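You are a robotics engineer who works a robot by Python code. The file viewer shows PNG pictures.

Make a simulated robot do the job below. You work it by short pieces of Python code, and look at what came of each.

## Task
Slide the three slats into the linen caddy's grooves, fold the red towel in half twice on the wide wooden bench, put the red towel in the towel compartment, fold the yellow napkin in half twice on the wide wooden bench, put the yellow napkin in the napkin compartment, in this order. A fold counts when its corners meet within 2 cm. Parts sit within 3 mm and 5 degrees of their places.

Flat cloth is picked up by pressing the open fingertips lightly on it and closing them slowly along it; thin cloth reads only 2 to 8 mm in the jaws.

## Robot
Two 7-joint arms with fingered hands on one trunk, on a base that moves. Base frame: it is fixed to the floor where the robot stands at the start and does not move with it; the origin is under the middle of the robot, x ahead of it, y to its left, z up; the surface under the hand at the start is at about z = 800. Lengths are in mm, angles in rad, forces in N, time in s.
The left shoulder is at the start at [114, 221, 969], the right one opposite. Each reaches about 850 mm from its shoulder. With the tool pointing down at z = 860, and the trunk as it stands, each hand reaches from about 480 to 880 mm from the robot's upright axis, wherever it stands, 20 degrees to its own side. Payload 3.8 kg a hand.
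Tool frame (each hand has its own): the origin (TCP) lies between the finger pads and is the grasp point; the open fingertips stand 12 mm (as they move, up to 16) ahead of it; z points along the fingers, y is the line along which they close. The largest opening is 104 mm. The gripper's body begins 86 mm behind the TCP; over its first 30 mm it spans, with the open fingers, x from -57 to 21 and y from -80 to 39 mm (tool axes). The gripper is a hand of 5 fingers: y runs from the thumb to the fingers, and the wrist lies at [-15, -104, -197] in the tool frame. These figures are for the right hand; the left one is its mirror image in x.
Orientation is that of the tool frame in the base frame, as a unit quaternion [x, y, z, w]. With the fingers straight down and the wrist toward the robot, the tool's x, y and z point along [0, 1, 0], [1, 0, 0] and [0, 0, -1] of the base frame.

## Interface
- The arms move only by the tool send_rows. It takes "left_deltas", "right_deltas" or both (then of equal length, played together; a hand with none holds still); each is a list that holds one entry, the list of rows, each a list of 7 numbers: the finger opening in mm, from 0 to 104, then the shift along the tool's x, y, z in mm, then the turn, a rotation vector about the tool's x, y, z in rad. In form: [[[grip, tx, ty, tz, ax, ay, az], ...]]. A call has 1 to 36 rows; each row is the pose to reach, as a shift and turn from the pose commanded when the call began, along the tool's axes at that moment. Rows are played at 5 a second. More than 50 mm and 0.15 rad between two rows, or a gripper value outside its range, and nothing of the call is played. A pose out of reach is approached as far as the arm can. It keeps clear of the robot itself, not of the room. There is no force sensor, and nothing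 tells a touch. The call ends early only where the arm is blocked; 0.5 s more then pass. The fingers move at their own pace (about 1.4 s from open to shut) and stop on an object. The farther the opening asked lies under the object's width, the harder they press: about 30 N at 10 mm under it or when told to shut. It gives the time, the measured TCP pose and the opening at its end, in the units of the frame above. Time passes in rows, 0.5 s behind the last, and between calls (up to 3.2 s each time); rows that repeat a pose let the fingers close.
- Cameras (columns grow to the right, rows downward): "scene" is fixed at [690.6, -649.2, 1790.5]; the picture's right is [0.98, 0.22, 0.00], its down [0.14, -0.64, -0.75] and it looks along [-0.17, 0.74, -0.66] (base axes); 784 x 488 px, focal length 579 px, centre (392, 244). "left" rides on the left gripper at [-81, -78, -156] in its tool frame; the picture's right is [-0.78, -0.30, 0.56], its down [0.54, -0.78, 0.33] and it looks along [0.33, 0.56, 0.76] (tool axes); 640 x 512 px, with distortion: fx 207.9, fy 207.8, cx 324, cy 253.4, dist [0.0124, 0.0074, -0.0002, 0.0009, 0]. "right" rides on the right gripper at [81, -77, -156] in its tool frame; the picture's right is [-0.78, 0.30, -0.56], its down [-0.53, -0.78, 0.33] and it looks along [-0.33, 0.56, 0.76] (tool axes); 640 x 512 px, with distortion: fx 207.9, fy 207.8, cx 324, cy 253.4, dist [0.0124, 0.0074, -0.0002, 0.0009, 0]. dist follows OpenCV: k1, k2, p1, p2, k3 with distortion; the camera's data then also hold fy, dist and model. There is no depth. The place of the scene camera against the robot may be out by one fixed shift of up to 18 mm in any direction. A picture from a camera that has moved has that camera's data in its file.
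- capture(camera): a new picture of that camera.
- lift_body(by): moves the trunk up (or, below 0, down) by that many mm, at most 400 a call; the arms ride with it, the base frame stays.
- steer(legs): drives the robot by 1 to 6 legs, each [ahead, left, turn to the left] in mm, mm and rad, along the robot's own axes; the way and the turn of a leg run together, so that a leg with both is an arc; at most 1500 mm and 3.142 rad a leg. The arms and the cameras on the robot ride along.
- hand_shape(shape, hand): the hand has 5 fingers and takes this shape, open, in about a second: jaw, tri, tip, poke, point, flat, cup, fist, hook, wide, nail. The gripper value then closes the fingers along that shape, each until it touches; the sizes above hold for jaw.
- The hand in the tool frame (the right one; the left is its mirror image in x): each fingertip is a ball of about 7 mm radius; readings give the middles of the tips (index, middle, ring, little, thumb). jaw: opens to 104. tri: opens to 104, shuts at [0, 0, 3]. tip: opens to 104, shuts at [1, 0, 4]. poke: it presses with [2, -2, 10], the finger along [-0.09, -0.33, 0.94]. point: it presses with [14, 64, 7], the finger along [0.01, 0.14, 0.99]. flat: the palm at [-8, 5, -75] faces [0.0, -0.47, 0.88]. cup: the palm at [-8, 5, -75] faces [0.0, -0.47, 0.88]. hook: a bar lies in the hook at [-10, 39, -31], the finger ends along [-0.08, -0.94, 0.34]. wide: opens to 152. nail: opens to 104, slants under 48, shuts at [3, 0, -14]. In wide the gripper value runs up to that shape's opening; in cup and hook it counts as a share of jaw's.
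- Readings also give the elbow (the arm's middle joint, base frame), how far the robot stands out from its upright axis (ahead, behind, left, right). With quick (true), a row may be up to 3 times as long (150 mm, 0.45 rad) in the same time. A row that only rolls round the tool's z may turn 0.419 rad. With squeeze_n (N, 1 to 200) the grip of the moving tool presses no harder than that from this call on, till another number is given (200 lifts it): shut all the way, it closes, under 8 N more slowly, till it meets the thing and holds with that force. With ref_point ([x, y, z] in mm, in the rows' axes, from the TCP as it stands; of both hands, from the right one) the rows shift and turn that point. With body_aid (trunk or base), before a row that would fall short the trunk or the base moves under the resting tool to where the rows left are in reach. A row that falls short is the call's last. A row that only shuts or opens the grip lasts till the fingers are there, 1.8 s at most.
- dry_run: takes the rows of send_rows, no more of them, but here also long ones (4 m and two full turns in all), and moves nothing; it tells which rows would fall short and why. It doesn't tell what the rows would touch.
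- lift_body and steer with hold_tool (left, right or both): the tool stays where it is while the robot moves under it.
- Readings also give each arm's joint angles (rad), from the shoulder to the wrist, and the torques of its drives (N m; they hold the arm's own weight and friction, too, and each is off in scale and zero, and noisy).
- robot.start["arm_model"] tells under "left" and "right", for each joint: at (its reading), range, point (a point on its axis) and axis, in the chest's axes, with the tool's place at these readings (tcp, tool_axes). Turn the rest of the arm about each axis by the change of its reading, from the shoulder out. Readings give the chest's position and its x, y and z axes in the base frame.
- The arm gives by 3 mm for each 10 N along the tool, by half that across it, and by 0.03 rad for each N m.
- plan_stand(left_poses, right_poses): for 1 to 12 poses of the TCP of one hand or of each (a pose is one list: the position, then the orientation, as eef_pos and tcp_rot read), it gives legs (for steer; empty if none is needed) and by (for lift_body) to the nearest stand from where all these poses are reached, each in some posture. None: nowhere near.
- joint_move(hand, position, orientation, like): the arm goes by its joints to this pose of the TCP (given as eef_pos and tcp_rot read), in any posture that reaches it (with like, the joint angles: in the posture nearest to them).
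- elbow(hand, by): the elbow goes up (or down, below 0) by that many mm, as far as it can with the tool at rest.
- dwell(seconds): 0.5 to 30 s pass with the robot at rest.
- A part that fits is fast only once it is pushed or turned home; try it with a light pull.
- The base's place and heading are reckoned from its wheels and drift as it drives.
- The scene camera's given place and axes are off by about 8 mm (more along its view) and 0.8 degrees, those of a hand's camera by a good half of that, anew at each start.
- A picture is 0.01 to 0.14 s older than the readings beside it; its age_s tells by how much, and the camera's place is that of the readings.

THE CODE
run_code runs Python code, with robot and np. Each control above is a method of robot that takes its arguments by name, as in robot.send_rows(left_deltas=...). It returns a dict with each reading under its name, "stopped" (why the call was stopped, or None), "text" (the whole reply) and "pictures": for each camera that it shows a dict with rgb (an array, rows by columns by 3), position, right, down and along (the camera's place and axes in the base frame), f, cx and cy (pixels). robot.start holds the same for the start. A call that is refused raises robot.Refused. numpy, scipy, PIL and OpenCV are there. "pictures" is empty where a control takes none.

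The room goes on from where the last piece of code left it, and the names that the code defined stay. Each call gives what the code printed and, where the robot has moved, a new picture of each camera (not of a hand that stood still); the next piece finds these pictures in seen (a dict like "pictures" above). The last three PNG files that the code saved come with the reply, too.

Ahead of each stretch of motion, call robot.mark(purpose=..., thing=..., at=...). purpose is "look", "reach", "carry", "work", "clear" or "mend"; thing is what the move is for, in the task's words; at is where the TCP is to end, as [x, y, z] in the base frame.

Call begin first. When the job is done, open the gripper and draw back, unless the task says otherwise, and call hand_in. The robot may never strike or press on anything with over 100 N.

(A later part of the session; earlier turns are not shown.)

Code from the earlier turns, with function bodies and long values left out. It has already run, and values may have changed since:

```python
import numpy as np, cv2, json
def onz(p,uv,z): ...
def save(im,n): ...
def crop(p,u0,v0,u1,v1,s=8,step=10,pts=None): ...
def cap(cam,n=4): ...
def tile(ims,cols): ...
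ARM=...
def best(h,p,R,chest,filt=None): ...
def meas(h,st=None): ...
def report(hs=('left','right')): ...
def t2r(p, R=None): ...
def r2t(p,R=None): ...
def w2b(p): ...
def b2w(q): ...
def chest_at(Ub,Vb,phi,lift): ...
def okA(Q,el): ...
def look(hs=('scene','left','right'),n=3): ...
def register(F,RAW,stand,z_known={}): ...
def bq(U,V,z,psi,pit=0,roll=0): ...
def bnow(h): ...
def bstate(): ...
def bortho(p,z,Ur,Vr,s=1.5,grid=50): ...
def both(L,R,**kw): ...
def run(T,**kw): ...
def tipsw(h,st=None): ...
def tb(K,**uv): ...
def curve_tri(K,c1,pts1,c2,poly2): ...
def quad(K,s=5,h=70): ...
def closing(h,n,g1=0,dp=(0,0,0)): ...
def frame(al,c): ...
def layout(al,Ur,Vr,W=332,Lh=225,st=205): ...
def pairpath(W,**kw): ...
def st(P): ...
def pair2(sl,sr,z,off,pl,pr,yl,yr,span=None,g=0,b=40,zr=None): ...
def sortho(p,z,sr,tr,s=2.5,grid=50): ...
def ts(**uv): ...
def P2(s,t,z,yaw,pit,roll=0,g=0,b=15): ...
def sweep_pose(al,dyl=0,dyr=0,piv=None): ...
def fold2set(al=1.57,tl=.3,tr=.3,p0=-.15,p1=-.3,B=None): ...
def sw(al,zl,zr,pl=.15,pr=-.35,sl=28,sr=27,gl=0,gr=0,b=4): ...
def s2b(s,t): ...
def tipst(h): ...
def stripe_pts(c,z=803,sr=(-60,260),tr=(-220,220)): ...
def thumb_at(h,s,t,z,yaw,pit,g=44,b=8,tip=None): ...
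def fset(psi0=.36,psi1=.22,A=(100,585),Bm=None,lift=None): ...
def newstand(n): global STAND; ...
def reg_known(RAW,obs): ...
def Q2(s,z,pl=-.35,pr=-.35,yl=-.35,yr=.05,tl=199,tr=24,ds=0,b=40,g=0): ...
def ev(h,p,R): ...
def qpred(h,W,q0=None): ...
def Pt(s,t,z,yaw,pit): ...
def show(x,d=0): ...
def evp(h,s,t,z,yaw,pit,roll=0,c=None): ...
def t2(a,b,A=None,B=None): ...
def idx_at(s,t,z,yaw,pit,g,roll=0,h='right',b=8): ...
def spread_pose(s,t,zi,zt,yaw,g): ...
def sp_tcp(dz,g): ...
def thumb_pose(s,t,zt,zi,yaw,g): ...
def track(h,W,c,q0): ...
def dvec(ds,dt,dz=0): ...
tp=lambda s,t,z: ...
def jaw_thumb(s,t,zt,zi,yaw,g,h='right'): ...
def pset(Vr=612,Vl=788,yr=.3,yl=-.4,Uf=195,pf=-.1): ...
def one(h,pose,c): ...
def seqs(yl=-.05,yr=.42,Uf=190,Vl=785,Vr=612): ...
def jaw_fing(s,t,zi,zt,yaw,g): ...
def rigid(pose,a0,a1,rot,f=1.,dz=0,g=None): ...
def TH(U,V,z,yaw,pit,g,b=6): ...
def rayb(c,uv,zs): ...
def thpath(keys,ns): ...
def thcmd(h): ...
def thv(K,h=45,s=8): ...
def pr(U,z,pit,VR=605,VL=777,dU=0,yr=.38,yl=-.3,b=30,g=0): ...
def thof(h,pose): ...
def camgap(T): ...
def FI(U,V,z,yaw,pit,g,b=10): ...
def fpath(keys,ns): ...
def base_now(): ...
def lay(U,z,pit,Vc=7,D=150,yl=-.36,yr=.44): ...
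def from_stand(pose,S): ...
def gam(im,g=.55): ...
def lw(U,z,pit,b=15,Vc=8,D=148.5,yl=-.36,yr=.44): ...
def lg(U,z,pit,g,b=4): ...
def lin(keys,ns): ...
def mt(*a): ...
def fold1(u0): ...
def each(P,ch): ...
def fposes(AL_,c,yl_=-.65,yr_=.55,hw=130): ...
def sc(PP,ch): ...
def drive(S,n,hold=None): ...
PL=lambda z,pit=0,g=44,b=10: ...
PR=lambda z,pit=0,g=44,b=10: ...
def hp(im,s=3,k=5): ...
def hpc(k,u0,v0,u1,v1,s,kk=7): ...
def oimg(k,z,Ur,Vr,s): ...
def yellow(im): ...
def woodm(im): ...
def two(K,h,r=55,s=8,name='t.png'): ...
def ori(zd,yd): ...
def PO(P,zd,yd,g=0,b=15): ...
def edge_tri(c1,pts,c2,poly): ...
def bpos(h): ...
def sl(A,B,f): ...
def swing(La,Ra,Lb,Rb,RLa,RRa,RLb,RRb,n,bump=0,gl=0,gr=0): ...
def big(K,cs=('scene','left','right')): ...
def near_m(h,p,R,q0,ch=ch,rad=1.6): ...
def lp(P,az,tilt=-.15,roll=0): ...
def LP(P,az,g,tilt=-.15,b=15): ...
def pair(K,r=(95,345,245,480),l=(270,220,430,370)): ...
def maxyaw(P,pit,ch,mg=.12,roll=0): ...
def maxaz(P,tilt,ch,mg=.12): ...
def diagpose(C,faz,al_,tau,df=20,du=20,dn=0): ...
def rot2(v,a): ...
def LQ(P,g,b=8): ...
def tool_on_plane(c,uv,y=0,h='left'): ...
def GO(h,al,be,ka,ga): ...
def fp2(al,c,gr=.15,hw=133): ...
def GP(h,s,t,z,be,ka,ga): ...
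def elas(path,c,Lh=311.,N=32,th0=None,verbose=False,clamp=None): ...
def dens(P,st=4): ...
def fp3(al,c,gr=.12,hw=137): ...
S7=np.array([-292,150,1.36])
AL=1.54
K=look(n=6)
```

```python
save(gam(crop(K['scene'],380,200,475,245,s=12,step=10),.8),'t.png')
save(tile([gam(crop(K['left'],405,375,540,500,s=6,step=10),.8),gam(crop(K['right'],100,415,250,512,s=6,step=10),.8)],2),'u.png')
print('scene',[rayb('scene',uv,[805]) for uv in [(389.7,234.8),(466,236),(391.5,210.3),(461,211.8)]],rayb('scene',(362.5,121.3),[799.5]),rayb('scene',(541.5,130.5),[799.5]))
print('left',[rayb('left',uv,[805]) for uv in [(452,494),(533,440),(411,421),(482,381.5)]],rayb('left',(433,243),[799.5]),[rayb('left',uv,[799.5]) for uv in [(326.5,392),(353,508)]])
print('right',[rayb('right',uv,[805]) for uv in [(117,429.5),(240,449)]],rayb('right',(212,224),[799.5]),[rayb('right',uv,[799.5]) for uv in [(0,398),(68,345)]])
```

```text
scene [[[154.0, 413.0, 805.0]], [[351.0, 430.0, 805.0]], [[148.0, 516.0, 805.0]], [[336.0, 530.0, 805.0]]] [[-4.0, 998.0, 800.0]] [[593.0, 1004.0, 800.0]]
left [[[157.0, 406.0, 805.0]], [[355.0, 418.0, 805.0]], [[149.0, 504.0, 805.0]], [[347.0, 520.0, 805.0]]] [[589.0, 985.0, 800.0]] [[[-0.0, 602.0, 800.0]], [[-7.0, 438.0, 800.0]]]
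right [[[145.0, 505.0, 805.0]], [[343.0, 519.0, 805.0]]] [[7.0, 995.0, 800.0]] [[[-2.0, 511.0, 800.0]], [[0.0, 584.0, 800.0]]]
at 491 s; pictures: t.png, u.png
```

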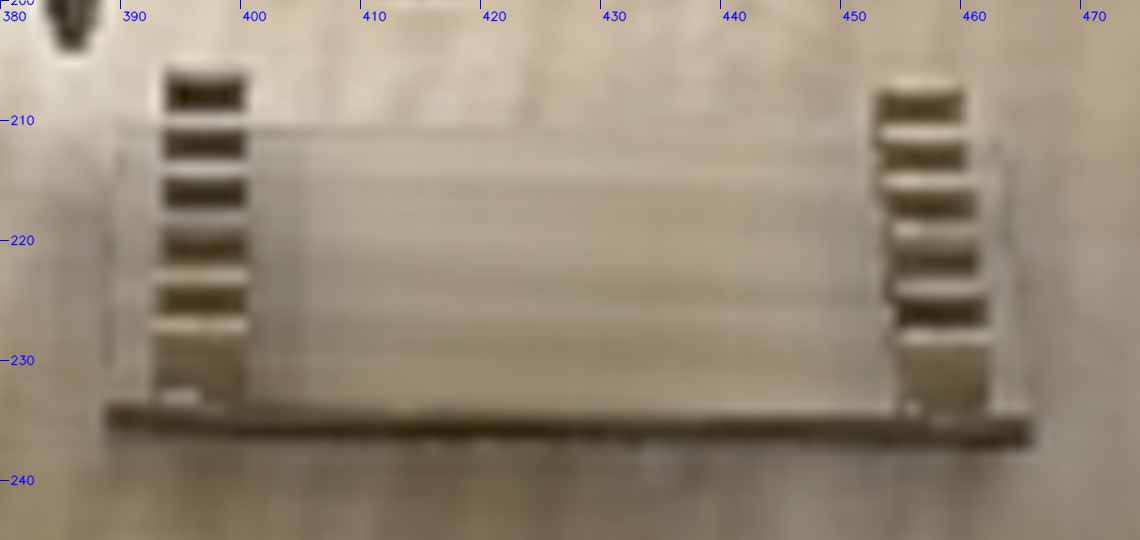

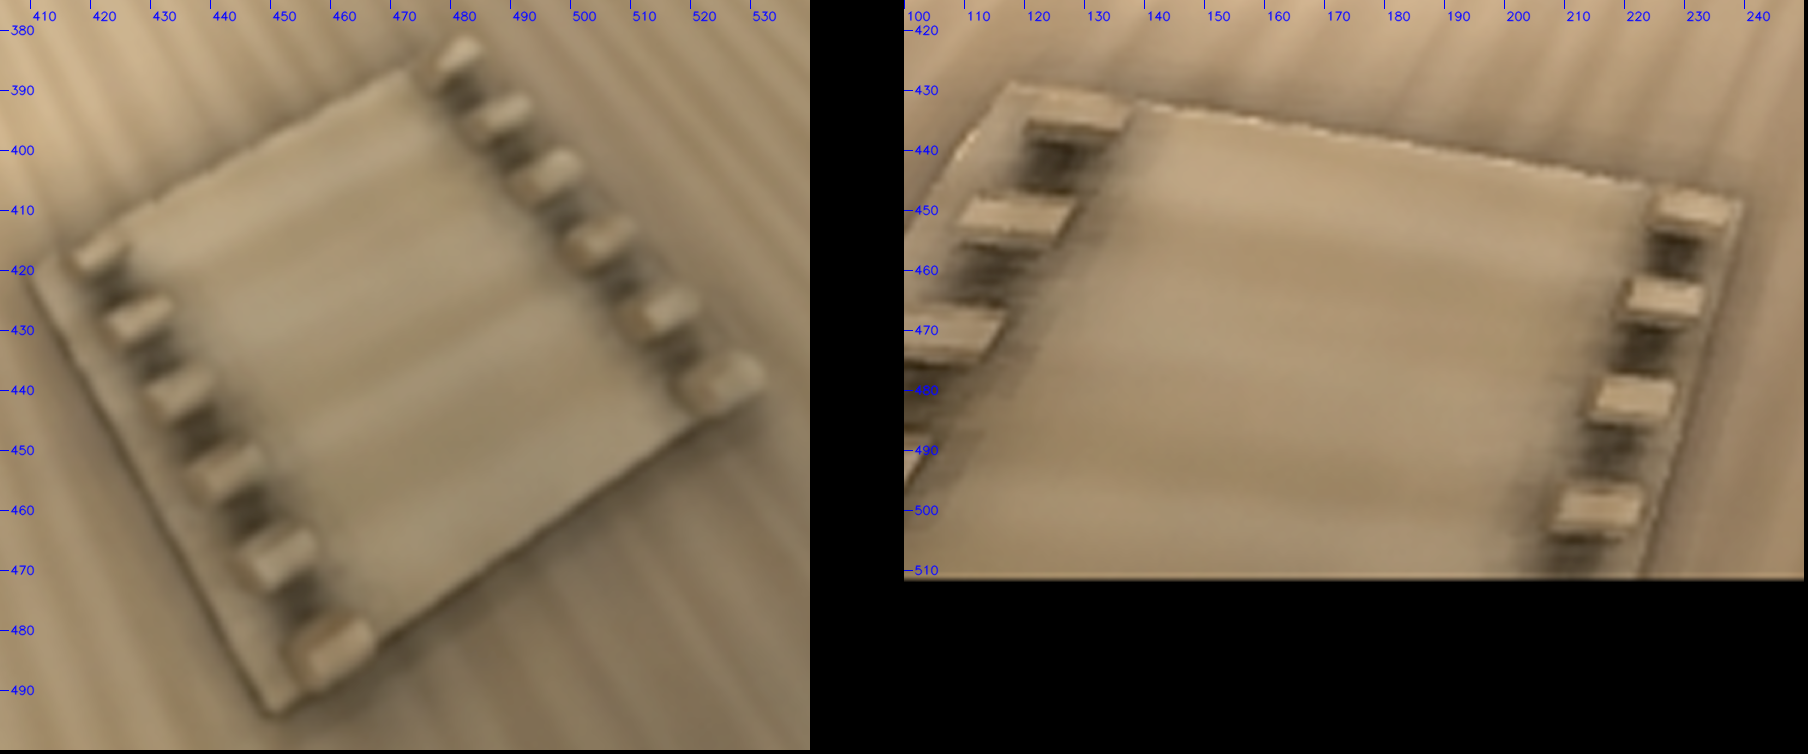

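```python
RAW={c:cap(c,6) for c in ('left','right')}
sc_=K['scene'];X={n:onz(sc_,uv,806) for n,uv in dict(nl=(388.8,233.7),nr=(465.8,235),fl=(389.8,210.3),fr=(463,211.6)).items()}
print({n:w2b(x).round(1) for n,x in X.items()})
reg_known(RAW,[(X['nl'],'left',(450,493)),(X['fl'],'left',(410,420.5)),(X['fl'],'right',(117.5,429)),(X['fr'],'right',(239.5,449)),(X['nr'],'left',(532,440.5))])
print(base_now());K=look(n=6)
print(rayb('left',(433,243),[799.5]),[rayb('left',uv,[799.5]) for uv in [(326.5,392),(353,508)]],rayb('right',(212,224),[799.5]),[rayb('right',uv,[799.5]) for uv in [(0,398),(68,345)]])
print(w2b(meas('left')[0]),w2b(meas('right')[0]))
save(gam(crop(K['scene'],300,30,460,175,s=8,step=10),.6),'t.png')
```

```text
{'nl': array([151.7, 415.8, 806. ]), 'nr': array([350.5, 432.8, 806. ]), 'fl': array([143.3, 514.2, 806. ]), 'fr': array([341.6, 530.6, 806. ])}
drift [-0.78 -1.74  0.  ] [ 3.93 -0.94  0.02] res [-0.6  1.3 -0.5  0.2  0.6  0.1  1.   1.5 -1.2 -1. ]
(np.float64(-286.98619814395886), np.float64(152.07492930504634), 1.3794071314596805)
[[577.0, 1003.0, 800.0]] [[[-5.0, 608.0, 800.0]], [[-8.0, 444.0, 800.0]]] [[-6.0, 1001.0, 800.0]] [[[-5.0, 517.0, 800.0]], [[-4.0, 590.0, 800.0]]]
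[ -11.21  585.6  1191.  ] [ 248.4   587.06 1212.3 ]
at 491 s; pictures: t.png
```

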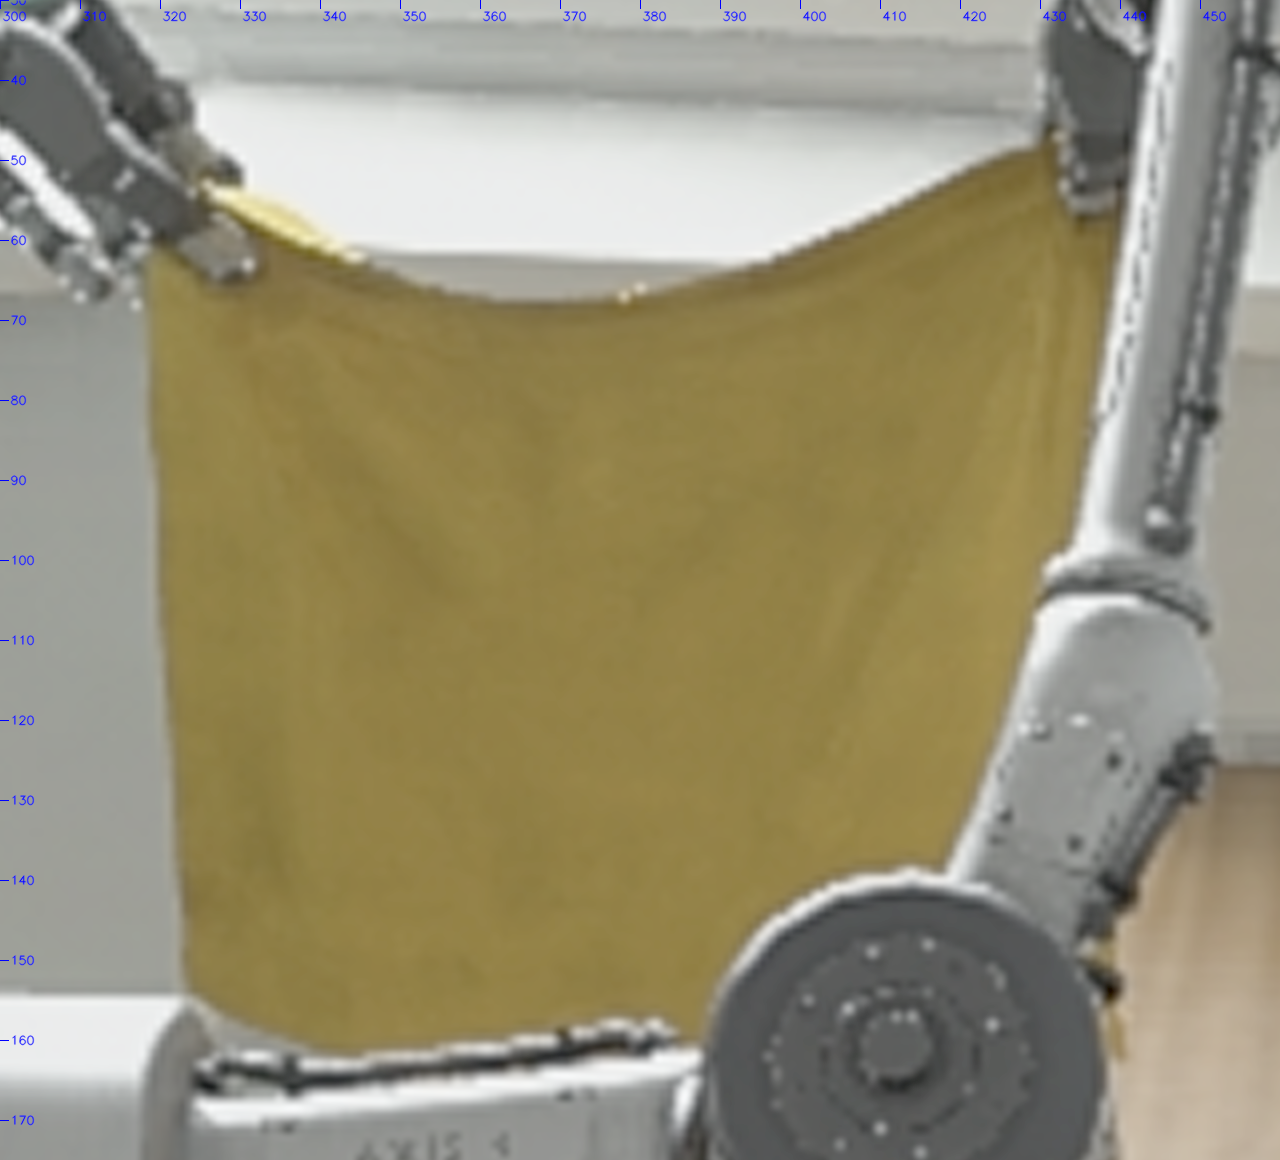

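```python
print(tb(K,left=(309,386.5),scene=(323.5,155)),tb(K,right=(245,372.5),scene=(440,161.5)))
edge_tri('left',[(330,389),(350,389),(375,381),(400,372)],'scene',[(323.5,155),(332,159),(342,161.5),(360,161),(385,161),(400,161)])
edge_tri('left',[(330,289),(352,294),(380,299),(420,300),(460,290),(500,266)],'scene',[(325,52),(335,58),(345,63),(355,67),(368,68),(382,66),(400,60),(415,53),(430,48)])
print('side L');edge_tri('left',[(307,315),(307.5,340),(308,365)],'scene',[(318.5,62),(319,90),(321,120),(323,150)])
```

```text
(array([-45.2, 593.8, 919.2]), [[-1.0, 0.8], [0.8, -0.2]]) (array([269.9, 614.4, 907.5]), [[-0.2, -0.0], [0.1, -0.0]])
(330, 389) [337.4 160.4] (array([ -7.5, 582.8, 911.3]), [[0.0, -0.0], [-0.0, 0.0]])
(350, 389) [348.7 161.3] (array([ 25.8, 571.5, 918. ]), [[-0.0, 0.0], [0.0, -0.0]])
(375, 381) [365.9 161. ] (array([ 72.8, 569.9, 923.4]), [[0.1, -0.1], [-0.1, 0.0]])
(400, 372) [384.2 161. ] (array([122.1, 570. , 927.1]), [[-0.1, 0.1], [0.1, -0.0]])
(330, 289) [325.  52.] (array([ -18.6,  570.2, 1217. ]), [[2.5, -3.1], [-1.0, 0.8]])
(352, 294) [326.   52.6] (array([  -9.9,  553.5, 1224.9]), [[0.0, -0.0], [-0.0, 0.0]])
(380, 299) [336.4  58.7] (array([  13.9,  552.3, 1212. ]), [[0.0, -0.0], [-0.0, 0.0]])
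(420, 300) [354.8  66.9] (array([  56.5,  553.4, 1193.6]), [[-0.0, 0.0], [0.0, -0.0]])
(460, 290) [372.   67.4] (array([  97.2,  552.9, 1194.5]), [[0.0, -0.1], [-0.0, 0.0]])
(500, 266) [392.1  62.6] (array([ 143.4,  561.1, 1205. ]), [[0.0, -0.0], [-0.0, 0.0]])
side L
(307, 315) [318.7  71.5] (array([ -38.4,  583.7, 1163.6]), [[-0.0, 0.0], [0.0, -0.0]])
(307.5, 340) [319.   88.6] (array([ -40.5,  580.1, 1120.4]), [[0.0, -0.0], [-0.0, 0.0]])
(308, 365) [320.6 114.4] (array([ -42.5,  581.8, 1048.3]), [[0.0, -0.0], [-0.0, 0.0]])
at 491 s; pictures: none, as the robot has not moved
```

```python
AL=1.555;c0,n0,t0_=frame(AL,(133,605));HW=134
def GC(h,s,z,be,ka,ga,g=0,b=15,dt=0): return (*t2r(*GP(h,s,(HW+dt) if h=='left' else -(HW+dt),z,be,ka,ga)),g,b)
W=[(GC('left',s,z-33,be-.1,0,.7,b=b),GC('right',s,z,be,0,.1,b=b)) for s,z,be,b in ((-33,1150,.28,25),(-30,1108,.25,12),(5,1082,.22,20),(65,1068,.2,10))]
T=pairpath(W,v=16,w=.1,ramp=2.5);print(len(T['left']),camgap(T))
for h in T:
    for q in qpred(h,T[h][3::4]): print(h,q)
robot.mark(purpose='work',thing='yellow napkin',at=[float(x) for x in T['right'][-1][0]])
print(run(T))
```

```text
17 234.6812416485978
left (array([ 1.43, -0.09, -0.93,  1.83,  0.36, -1.73,  1.65]), array([-392.,  518., 1059.]))
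left (array([ 1.34, -0.03, -1.04,  1.88,  0.34, -1.64,  1.73]), array([-410.,  516., 1032.]))
left (array([ 1.3 ,  0.04, -1.06,  1.8 ,  0.36, -1.49,  1.71]), array([-429.,  517., 1019.]))
left (array([ 1.31,  0.06, -1.04,  1.64,  0.42, -1.35,  1.64]), array([-435.,  520., 1023.]))
right (array([ 1.9 ,  1.48, -1.14,  1.55,  1.76, -1.25, -0.07]), array([ 231.,  162., 1149.]))
right (array([ 1.93,  1.59, -1.32,  1.64,  1.79, -1.13, -0.1 ]), array([ 230.,  132., 1140.]))
right (array([ 1.52,  1.47, -0.99,  1.55,  1.72, -1.09, -0.1 ]), array([ 232.,  166., 1133.]))
right (array([ 1.5 ,  1.26, -0.93,  1.36,  1.6 , -1.13, -0.11]), array([ 226.,  225., 1119.]))
left pos [ 265.4  700.6 1035.1] err [-0.6 -0.8  0.1] rot err [-0.002, 0.003, -0.0] grip 0.0 q [1.401, 0.11, -1.129, 1.635, 0.494, -1.304, 1.714] elbow [-168.5, 518.1, 1044.7]
right pos [ 531.1  720.4 1070.1] err [-2.2 -1.   2.1] rot err [0.007, 0.001, 0.004] grip 1.6 q [1.78, 1.293, -1.306, 1.353, 1.719, -1.044, -0.127] elbow [532.3, 271.4, 1140.7]
chest [23.7, 177.0, 1134.5] bow 0.162 base [27.1, 157.7, 1.468] t 495.1
True
at 495 s; pictures: scene, right, left
```

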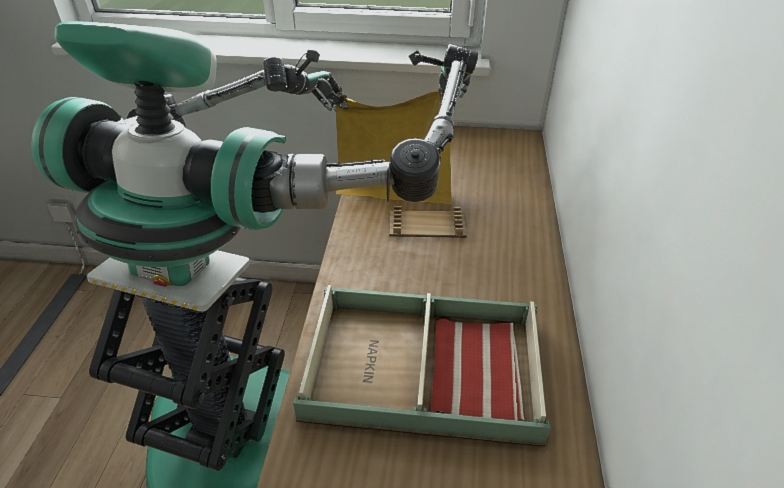

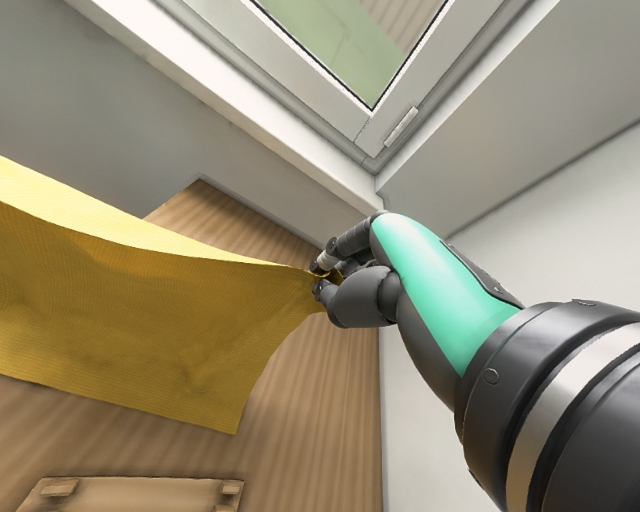

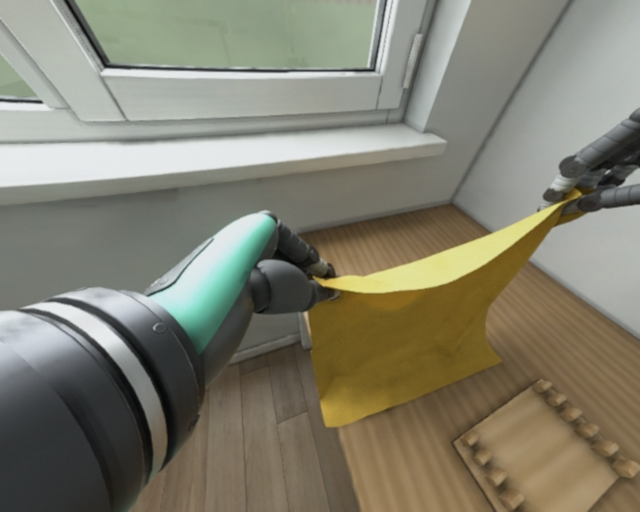

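```python
K=look(n=6);big(K);print(w2b(meas('left')[0]),w2b(meas('right')[0]))
```

```text
[   6.87  666.38 1035.1 ] [ 273.12  656.22 1070.1 ]
at 495 s; pictures: s.png, l.png, r.png
```

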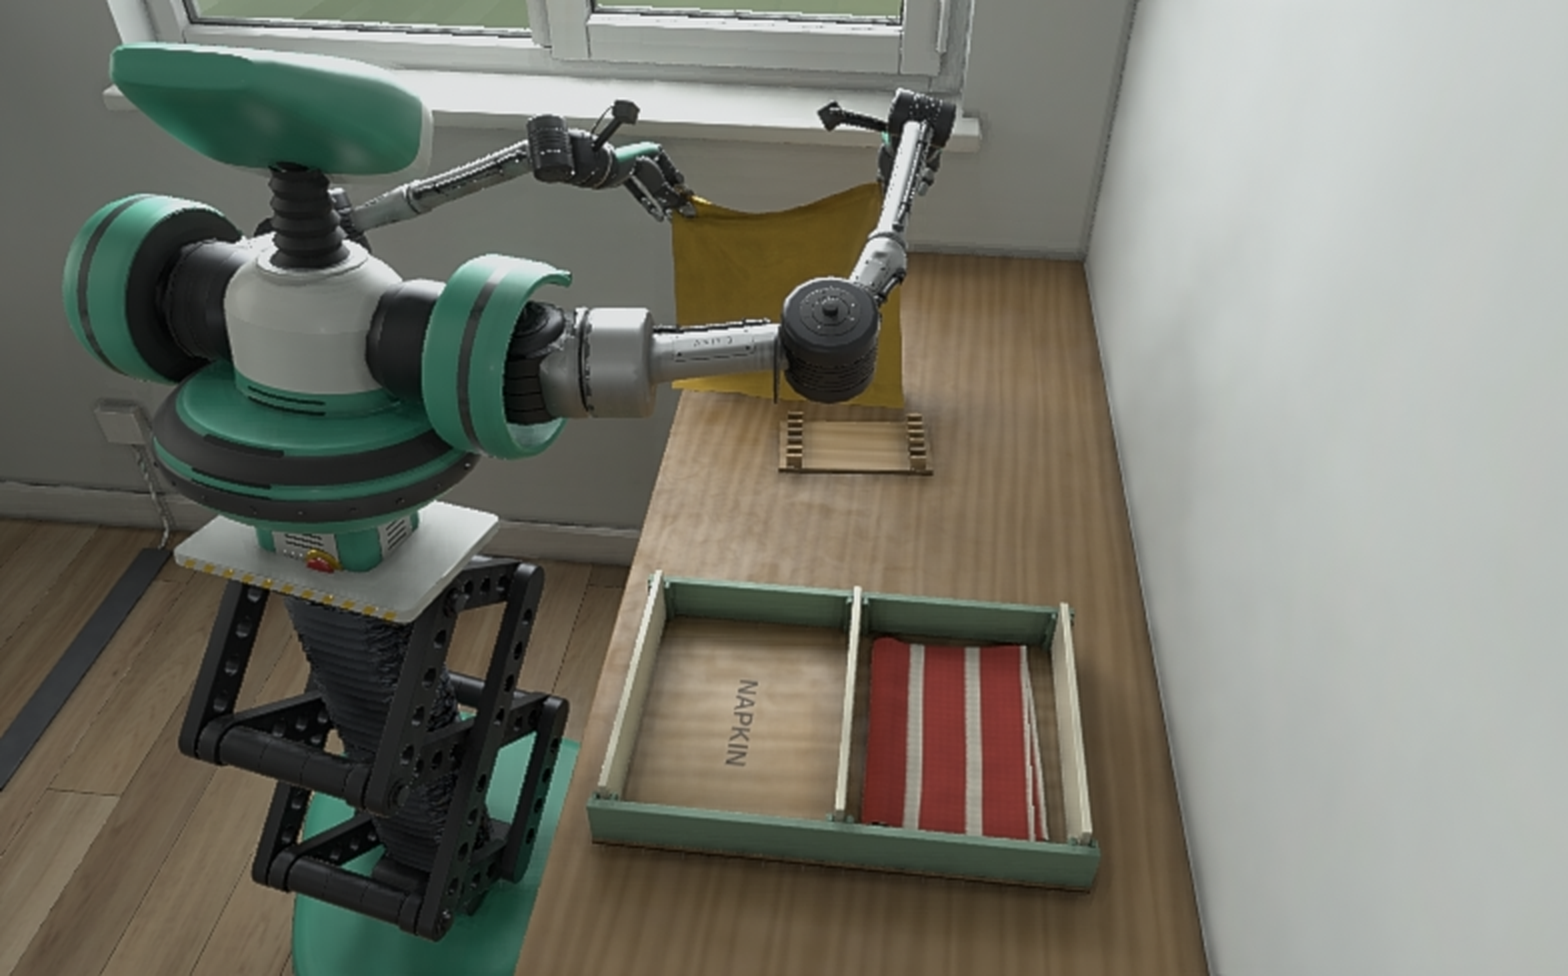

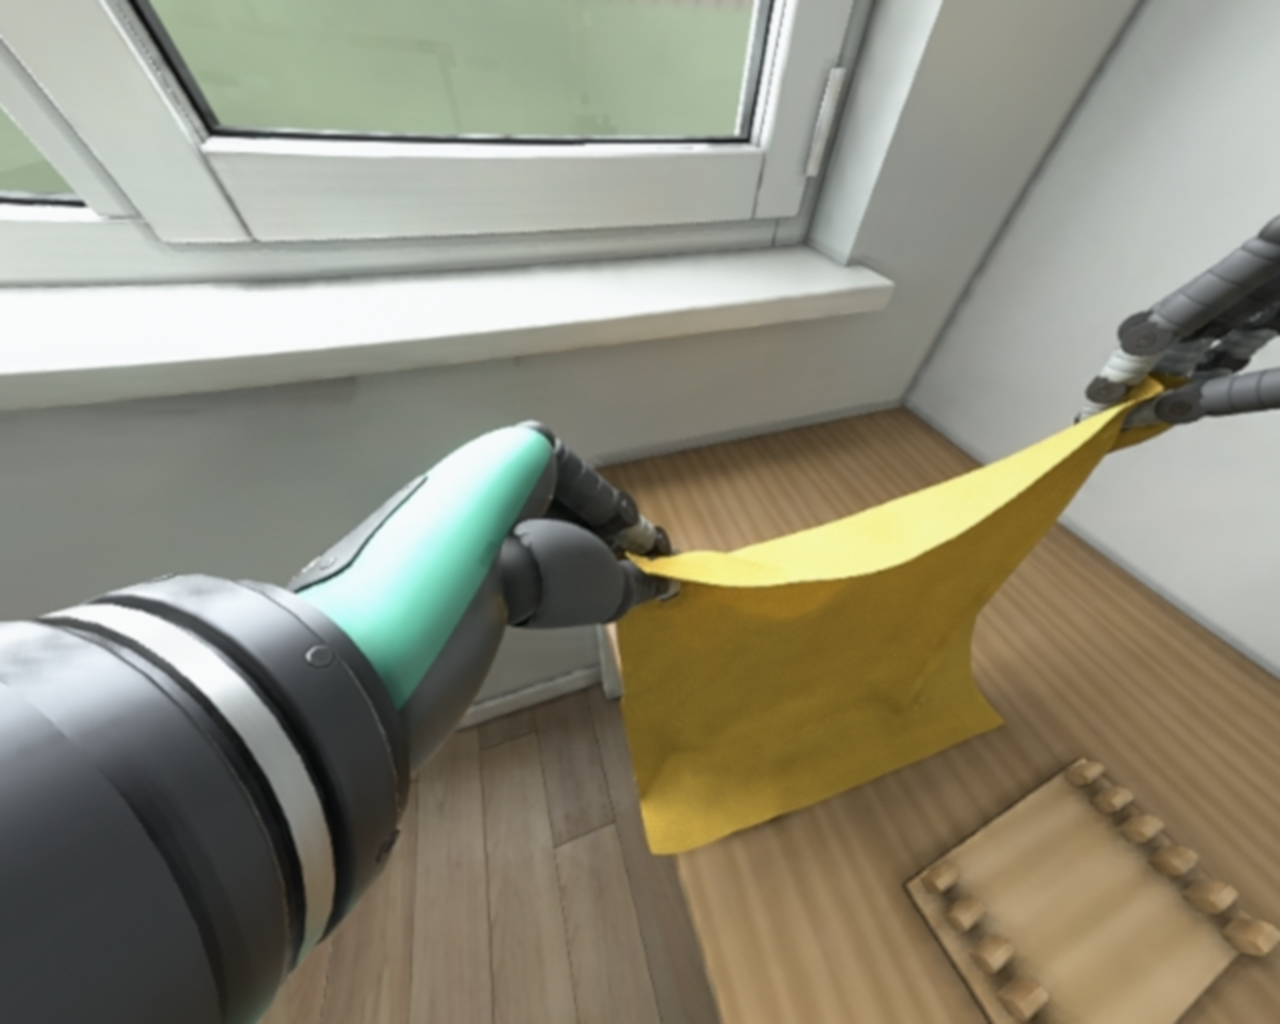

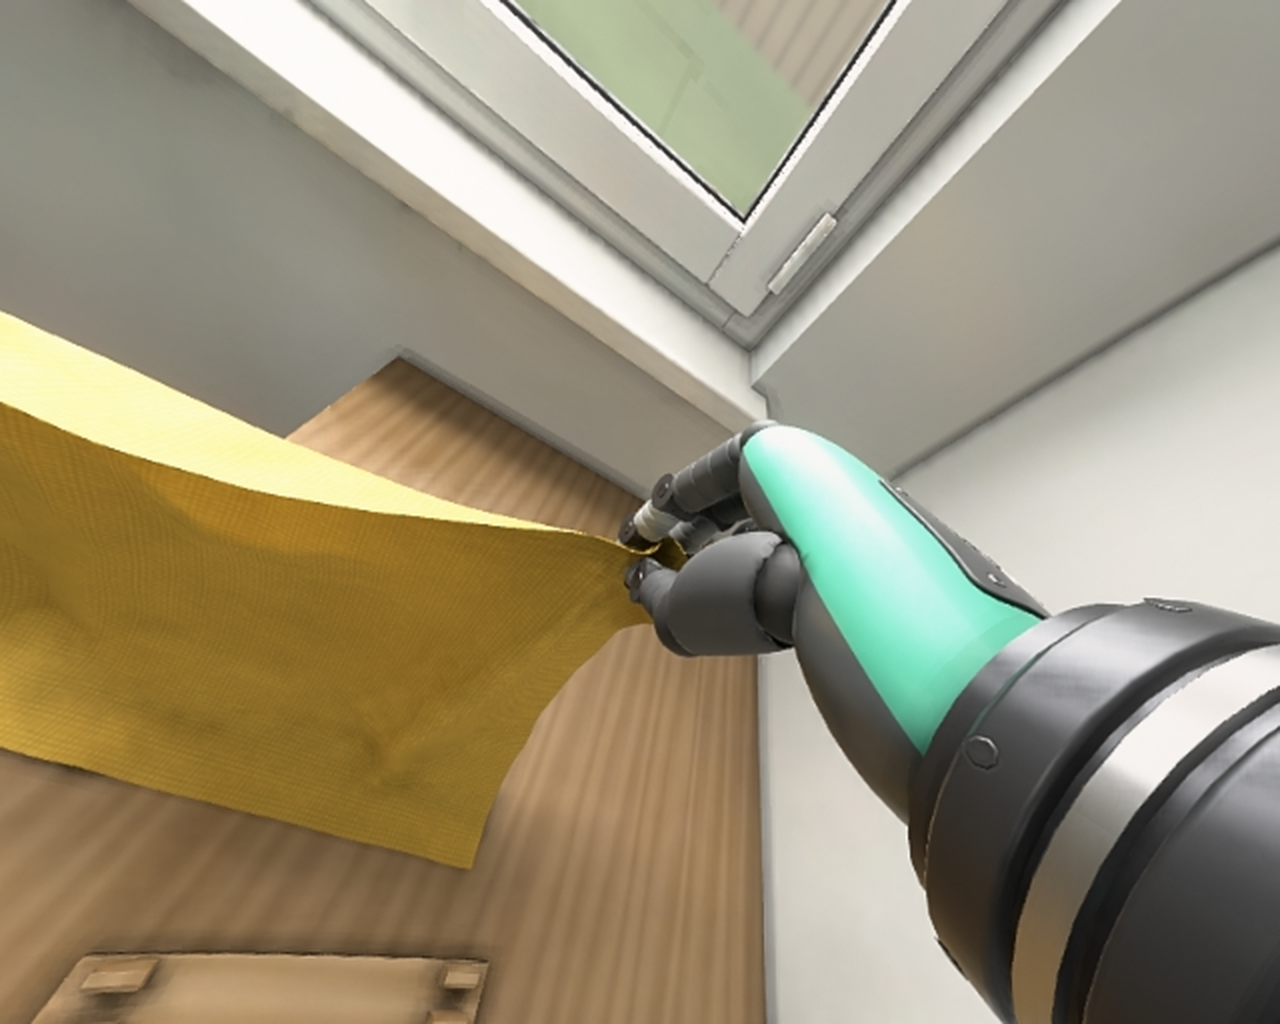

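```python
print(bpos('left'),bpos('right'))
```

```text
[   0.04  672.11 1035.  ] [ 268.01  667.88 1068.  ]
at 495 s; pictures: none, as the robot has not moved
```

```python
def tcp(h): return w2b(r2t(meas(h)[0])).round(1)
print(tcp('left'),tcp('right'))
print('L',[rayb('left',uv,[801.5])[0] for uv in [(326,427),(339,426.5),(380,411),(440,387),(501.5,361)]],'edge',rayb('left',(340,432),[799.5]))
print('R',[rayb('right',uv,[801.5])[0] for uv in [(235.5,434),(150,414),(60,388),(0,374)]])
print(tb(K,left=(501.5,361),right=(235.5,434),scene=(451,203.5)))
edge_tri('right',[(240,420),(246,400),(253,385),(262,368),(275,348),(290,330),(305,317)],'left',[(501.5,361),(493,350),(486,337),(485.5,325),(489,308),(500,293),(520,267),(540,242),(555,225)])
print('top');edge_tri('left',[(352,292),(380,293),(420,290),(460,277),(500,253)],'scene',[(346,100),(360,103),(375,106),(390,105.5),(405,102),(420,96),(436,92)])
```

```text
[  -0.6  671.4 1035.1] [ 265.8  667.1 1070.1]
L [[-20.0, 585.0, 802.0], [-2.0, 580.0, 802.0], [65.0, 577.0, 802.0], [174.0, 574.0, 802.0], [307.0, 573.0, 802.0]] edge [[-2.0, 574.0, 800.0]]
R [[309.0, 573.0, 802.0], [194.0, 571.0, 802.0], [95.0, 575.0, 802.0], [44.0, 577.0, 802.0]]
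(array([308.8, 573. , 799. ]), [[0.1, 0.2], [-0.2, -0.3], [0.2, -0.1]])
(240, 420) [494.7 352.2] (array([307.4, 588.1, 802.1]), [[-0.0, 0.0], [-0.0, -0.0]])
(246, 400) [486.7 338.3] (array([301.7, 610.5, 816.2]), [[-0.0, 0.1], [-0.0, -0.0]])
(253, 385) [485.5 325.2] (array([297.7, 626.9, 840. ]), [[0.0, -0.0], [0.0, 0.0]])
(262, 368) [488.9 308.6] (array([291.8, 642.4, 877.9]), [[-0.0, 0.0], [-0.0, -0.0]])
(275, 348) [507.1 283.7] (array([280.7, 650.9, 946. ]), [[0.0, -0.0], [0.0, 0.0]])
(290, 330) [525.4 260.2] (array([276.4, 657.7, 994. ]), [[-0.0, 0.1], [-0.0, -0.1]])
(305, 317) [541.  240.8] (array([ 277.6,  663.1, 1024.3]), [[0.0, -0.0], [0.0, 0.0]])
top
(352, 292) [346. 100.] (array([  12.1,  647.4, 1057.7]), [[0.5, -0.7], [-0.2, 0.2]])
(380, 293) [352.2 101.3] (array([  30.7,  638.2, 1060.3]), [[-0.1, 0.1], [0.0, -0.0]])
(420, 290) [364.6 103.9] (array([  64.2,  632.2, 1057.9]), [[-0.0, 0.1], [0.0, -0.0]])
(460, 277) [381.9 105.8] (array([ 109.1,  634.8, 1053.9]), [[-0.0, 0.0], [0.0, -0.0]])
(500, 253) [400.9 102.9] (array([ 158.1,  643.2, 1060.6]), [[-0.1, 0.1], [0.0, -0.0]])
at 495 s; pictures: none, as the robot has not moved
```

```python
obs=np.array([(15,1),(37.5,15),(54,39),(69,77),(78,145),(85,193),(90,223)])
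for Lh in (304,308,312):
  for c in (10,16,22,28):
    X,Z,_,th=elas([(94,269)],c,Lh=Lh)[-1];print(Lh,c,[round(float(np.interp(z,Z+np.arange(len(Z))*1e-6,X))) for x,z in obs[1:]])
print(obs[1:,0])
def tryp(P,cs=(14,20,26,32)):
    for c in cs:
        pa=dens(P,5);o=elas(pa,c,Lh=308);X,Z,t,_=o[-1];print(c,'touch at',pa[len(o)-1].round(),'edge',None if t is None else round(t-20,1),'crest',X.max().round())
tryp([(96,267),(120,225),(140,175),(135,140),(105,102),(75,70),(48,45),(30,28),(20,17)])
```

```text
304 10 [36, 51, 64, 79, 86, 89]
304 16 [36, 52, 65, 79, 86, 89]
304 22 [36, 53, 67, 80, 86, 90]
304 28 [35, 54, 69, 81, 87, 90]
308 10 [41, 55, 67, 80, 87, 90]
308 16 [42, 56, 68, 81, 87, 90]
308 22 [41, 57, 69, 81, 87, 90]
308 28 [41, 59, 71, 83, 88, 91]
312 10 [46, 59, 70, 82, 87, 90]
312 16 [47, 60, 71, 82, 88, 90]
312 22 [46, 61, 72, 83, 88, 91]
312 28 [46, 62, 74, 84, 89, 91]
[37.5 54.  69.  78.  85.  90. ]
14 touch at [105. 102.] edge -8.2 crest 154.0
20 touch at [82. 78.] edge -5.9 crest 153.0
26 touch at [63. 59.] edge 0.2 crest 156.0
32 touch at [39. 36.] edge 1.7 crest 154.0
at 495 s; pictures: none, as the robot has not moved
```

```python
AL=1.56;c0,n0,t0_=frame(AL,(134,608));HW=136.5
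W=[(GC('left',s-ds,z-24,be-.05,0,.7,b=b),GC('right',s,z,be,0,.1,b=b)) for s,ds,z,be,b in ((97,3,1068,.15,10),(120,2,1026,.2,20),(140,-1,976,.3,10))]
T=pairpath(W,v=14,w=.1,ramp=2.5);print(len(T['left']),camgap(T))
for h in T:
    for q in qpred(h,T[h][3::4]): print(h,q)
robot.mark(purpose='work',thing='yellow napkin',at=[float(x) for x in T['right'][-1][0]])
print(run(T));print(tcp('left'),tcp('right'))
```

```text
13 242.68480566563105
left (array([ 1.45,  0.11, -1.14,  1.52,  0.55, -1.23,  1.68]), array([-447.,  534., 1060.]))
left (array([ 1.41,  0.13, -1.21,  1.46,  0.46, -1.09,  1.7 ]), array([-453.,  531., 1045.]))
left (array([ 1.36,  0.14, -1.29,  1.4 ,  0.31, -0.95,  1.75]), array([-456.,  526., 1029.]))
right (array([ 1.81,  1.12, -1.33,  1.12,  1.71, -1.1 , -0.19]), array([ 211.,  268., 1148.]))
right (array([ 1.7 ,  1.1 , -1.32,  1.1 ,  1.74, -0.94, -0.24]), array([ 209.,  275., 1130.]))
right (array([ 1.57,  1.1 , -1.29,  1.1 ,  1.79, -0.76, -0.32]), array([ 209.,  275., 1110.]))
left pos [256.8 778.3 952.7] err [-1.1 -1.   0.7] rot err [-0.003, 0.002, 0.005] grip 0.0 q [1.309, 0.126, -1.232, 1.407, 0.279, -0.969, 1.705] elbow [-172.5, 510.6, 1018.2]
right pos [530.1 799.5 976.5] err [-0.  -0.6  0.5] rot err [0.004, -0.001, 0.002] grip 1.6 q [1.592, 1.1, -1.337, 1.105, 1.817, -0.735, -0.323] elbow [509.6, 323.0, 1114.9]
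chest [23.8, 177.1, 1134.2] bow 0.162 base [27.1, 157.7, 1.468] t 498.3
True
[ -2.2 749.6 952.7] [271.9 745.9 976.5]
at 498 s; pictures: scene, right, left
```

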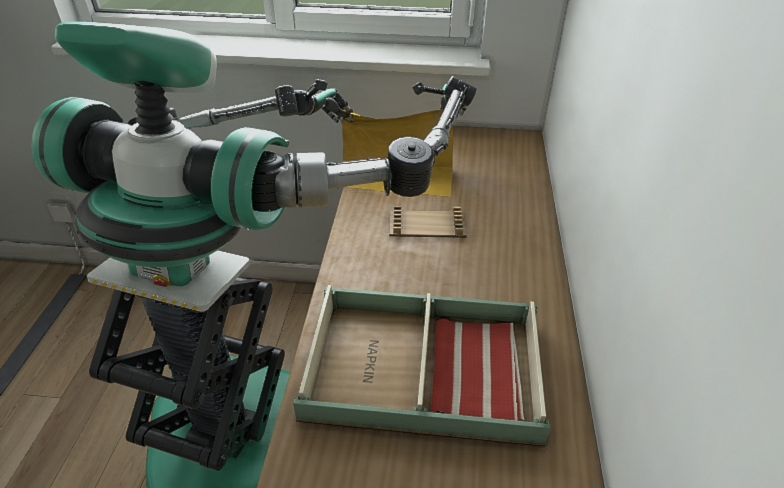

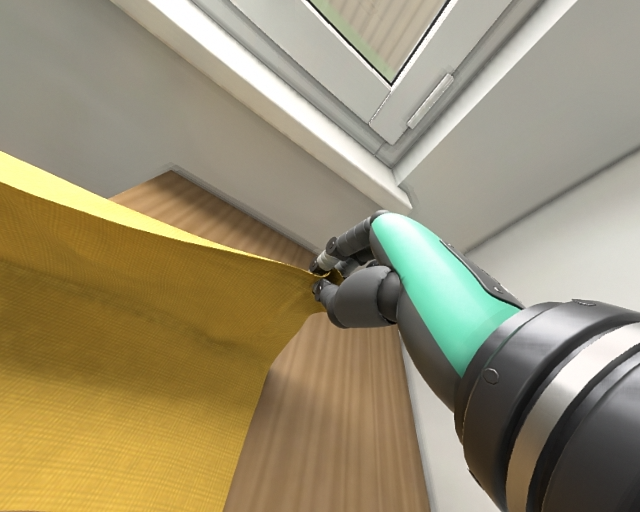

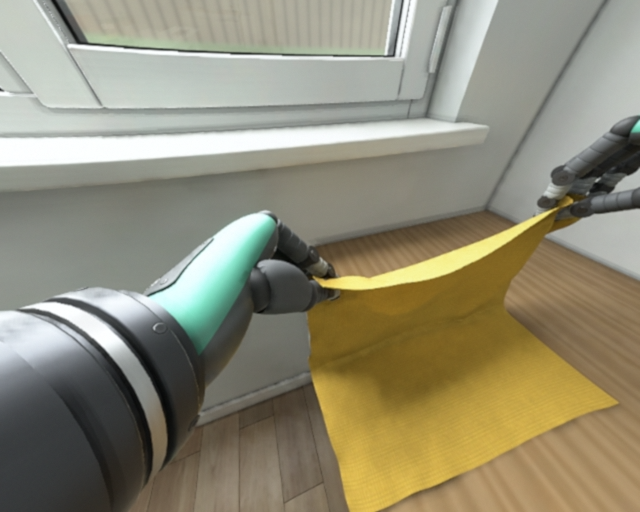

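```python
K=look(n=6);big(K)
```

```text
at 499 s; pictures: s.png, l.png, r.png
```

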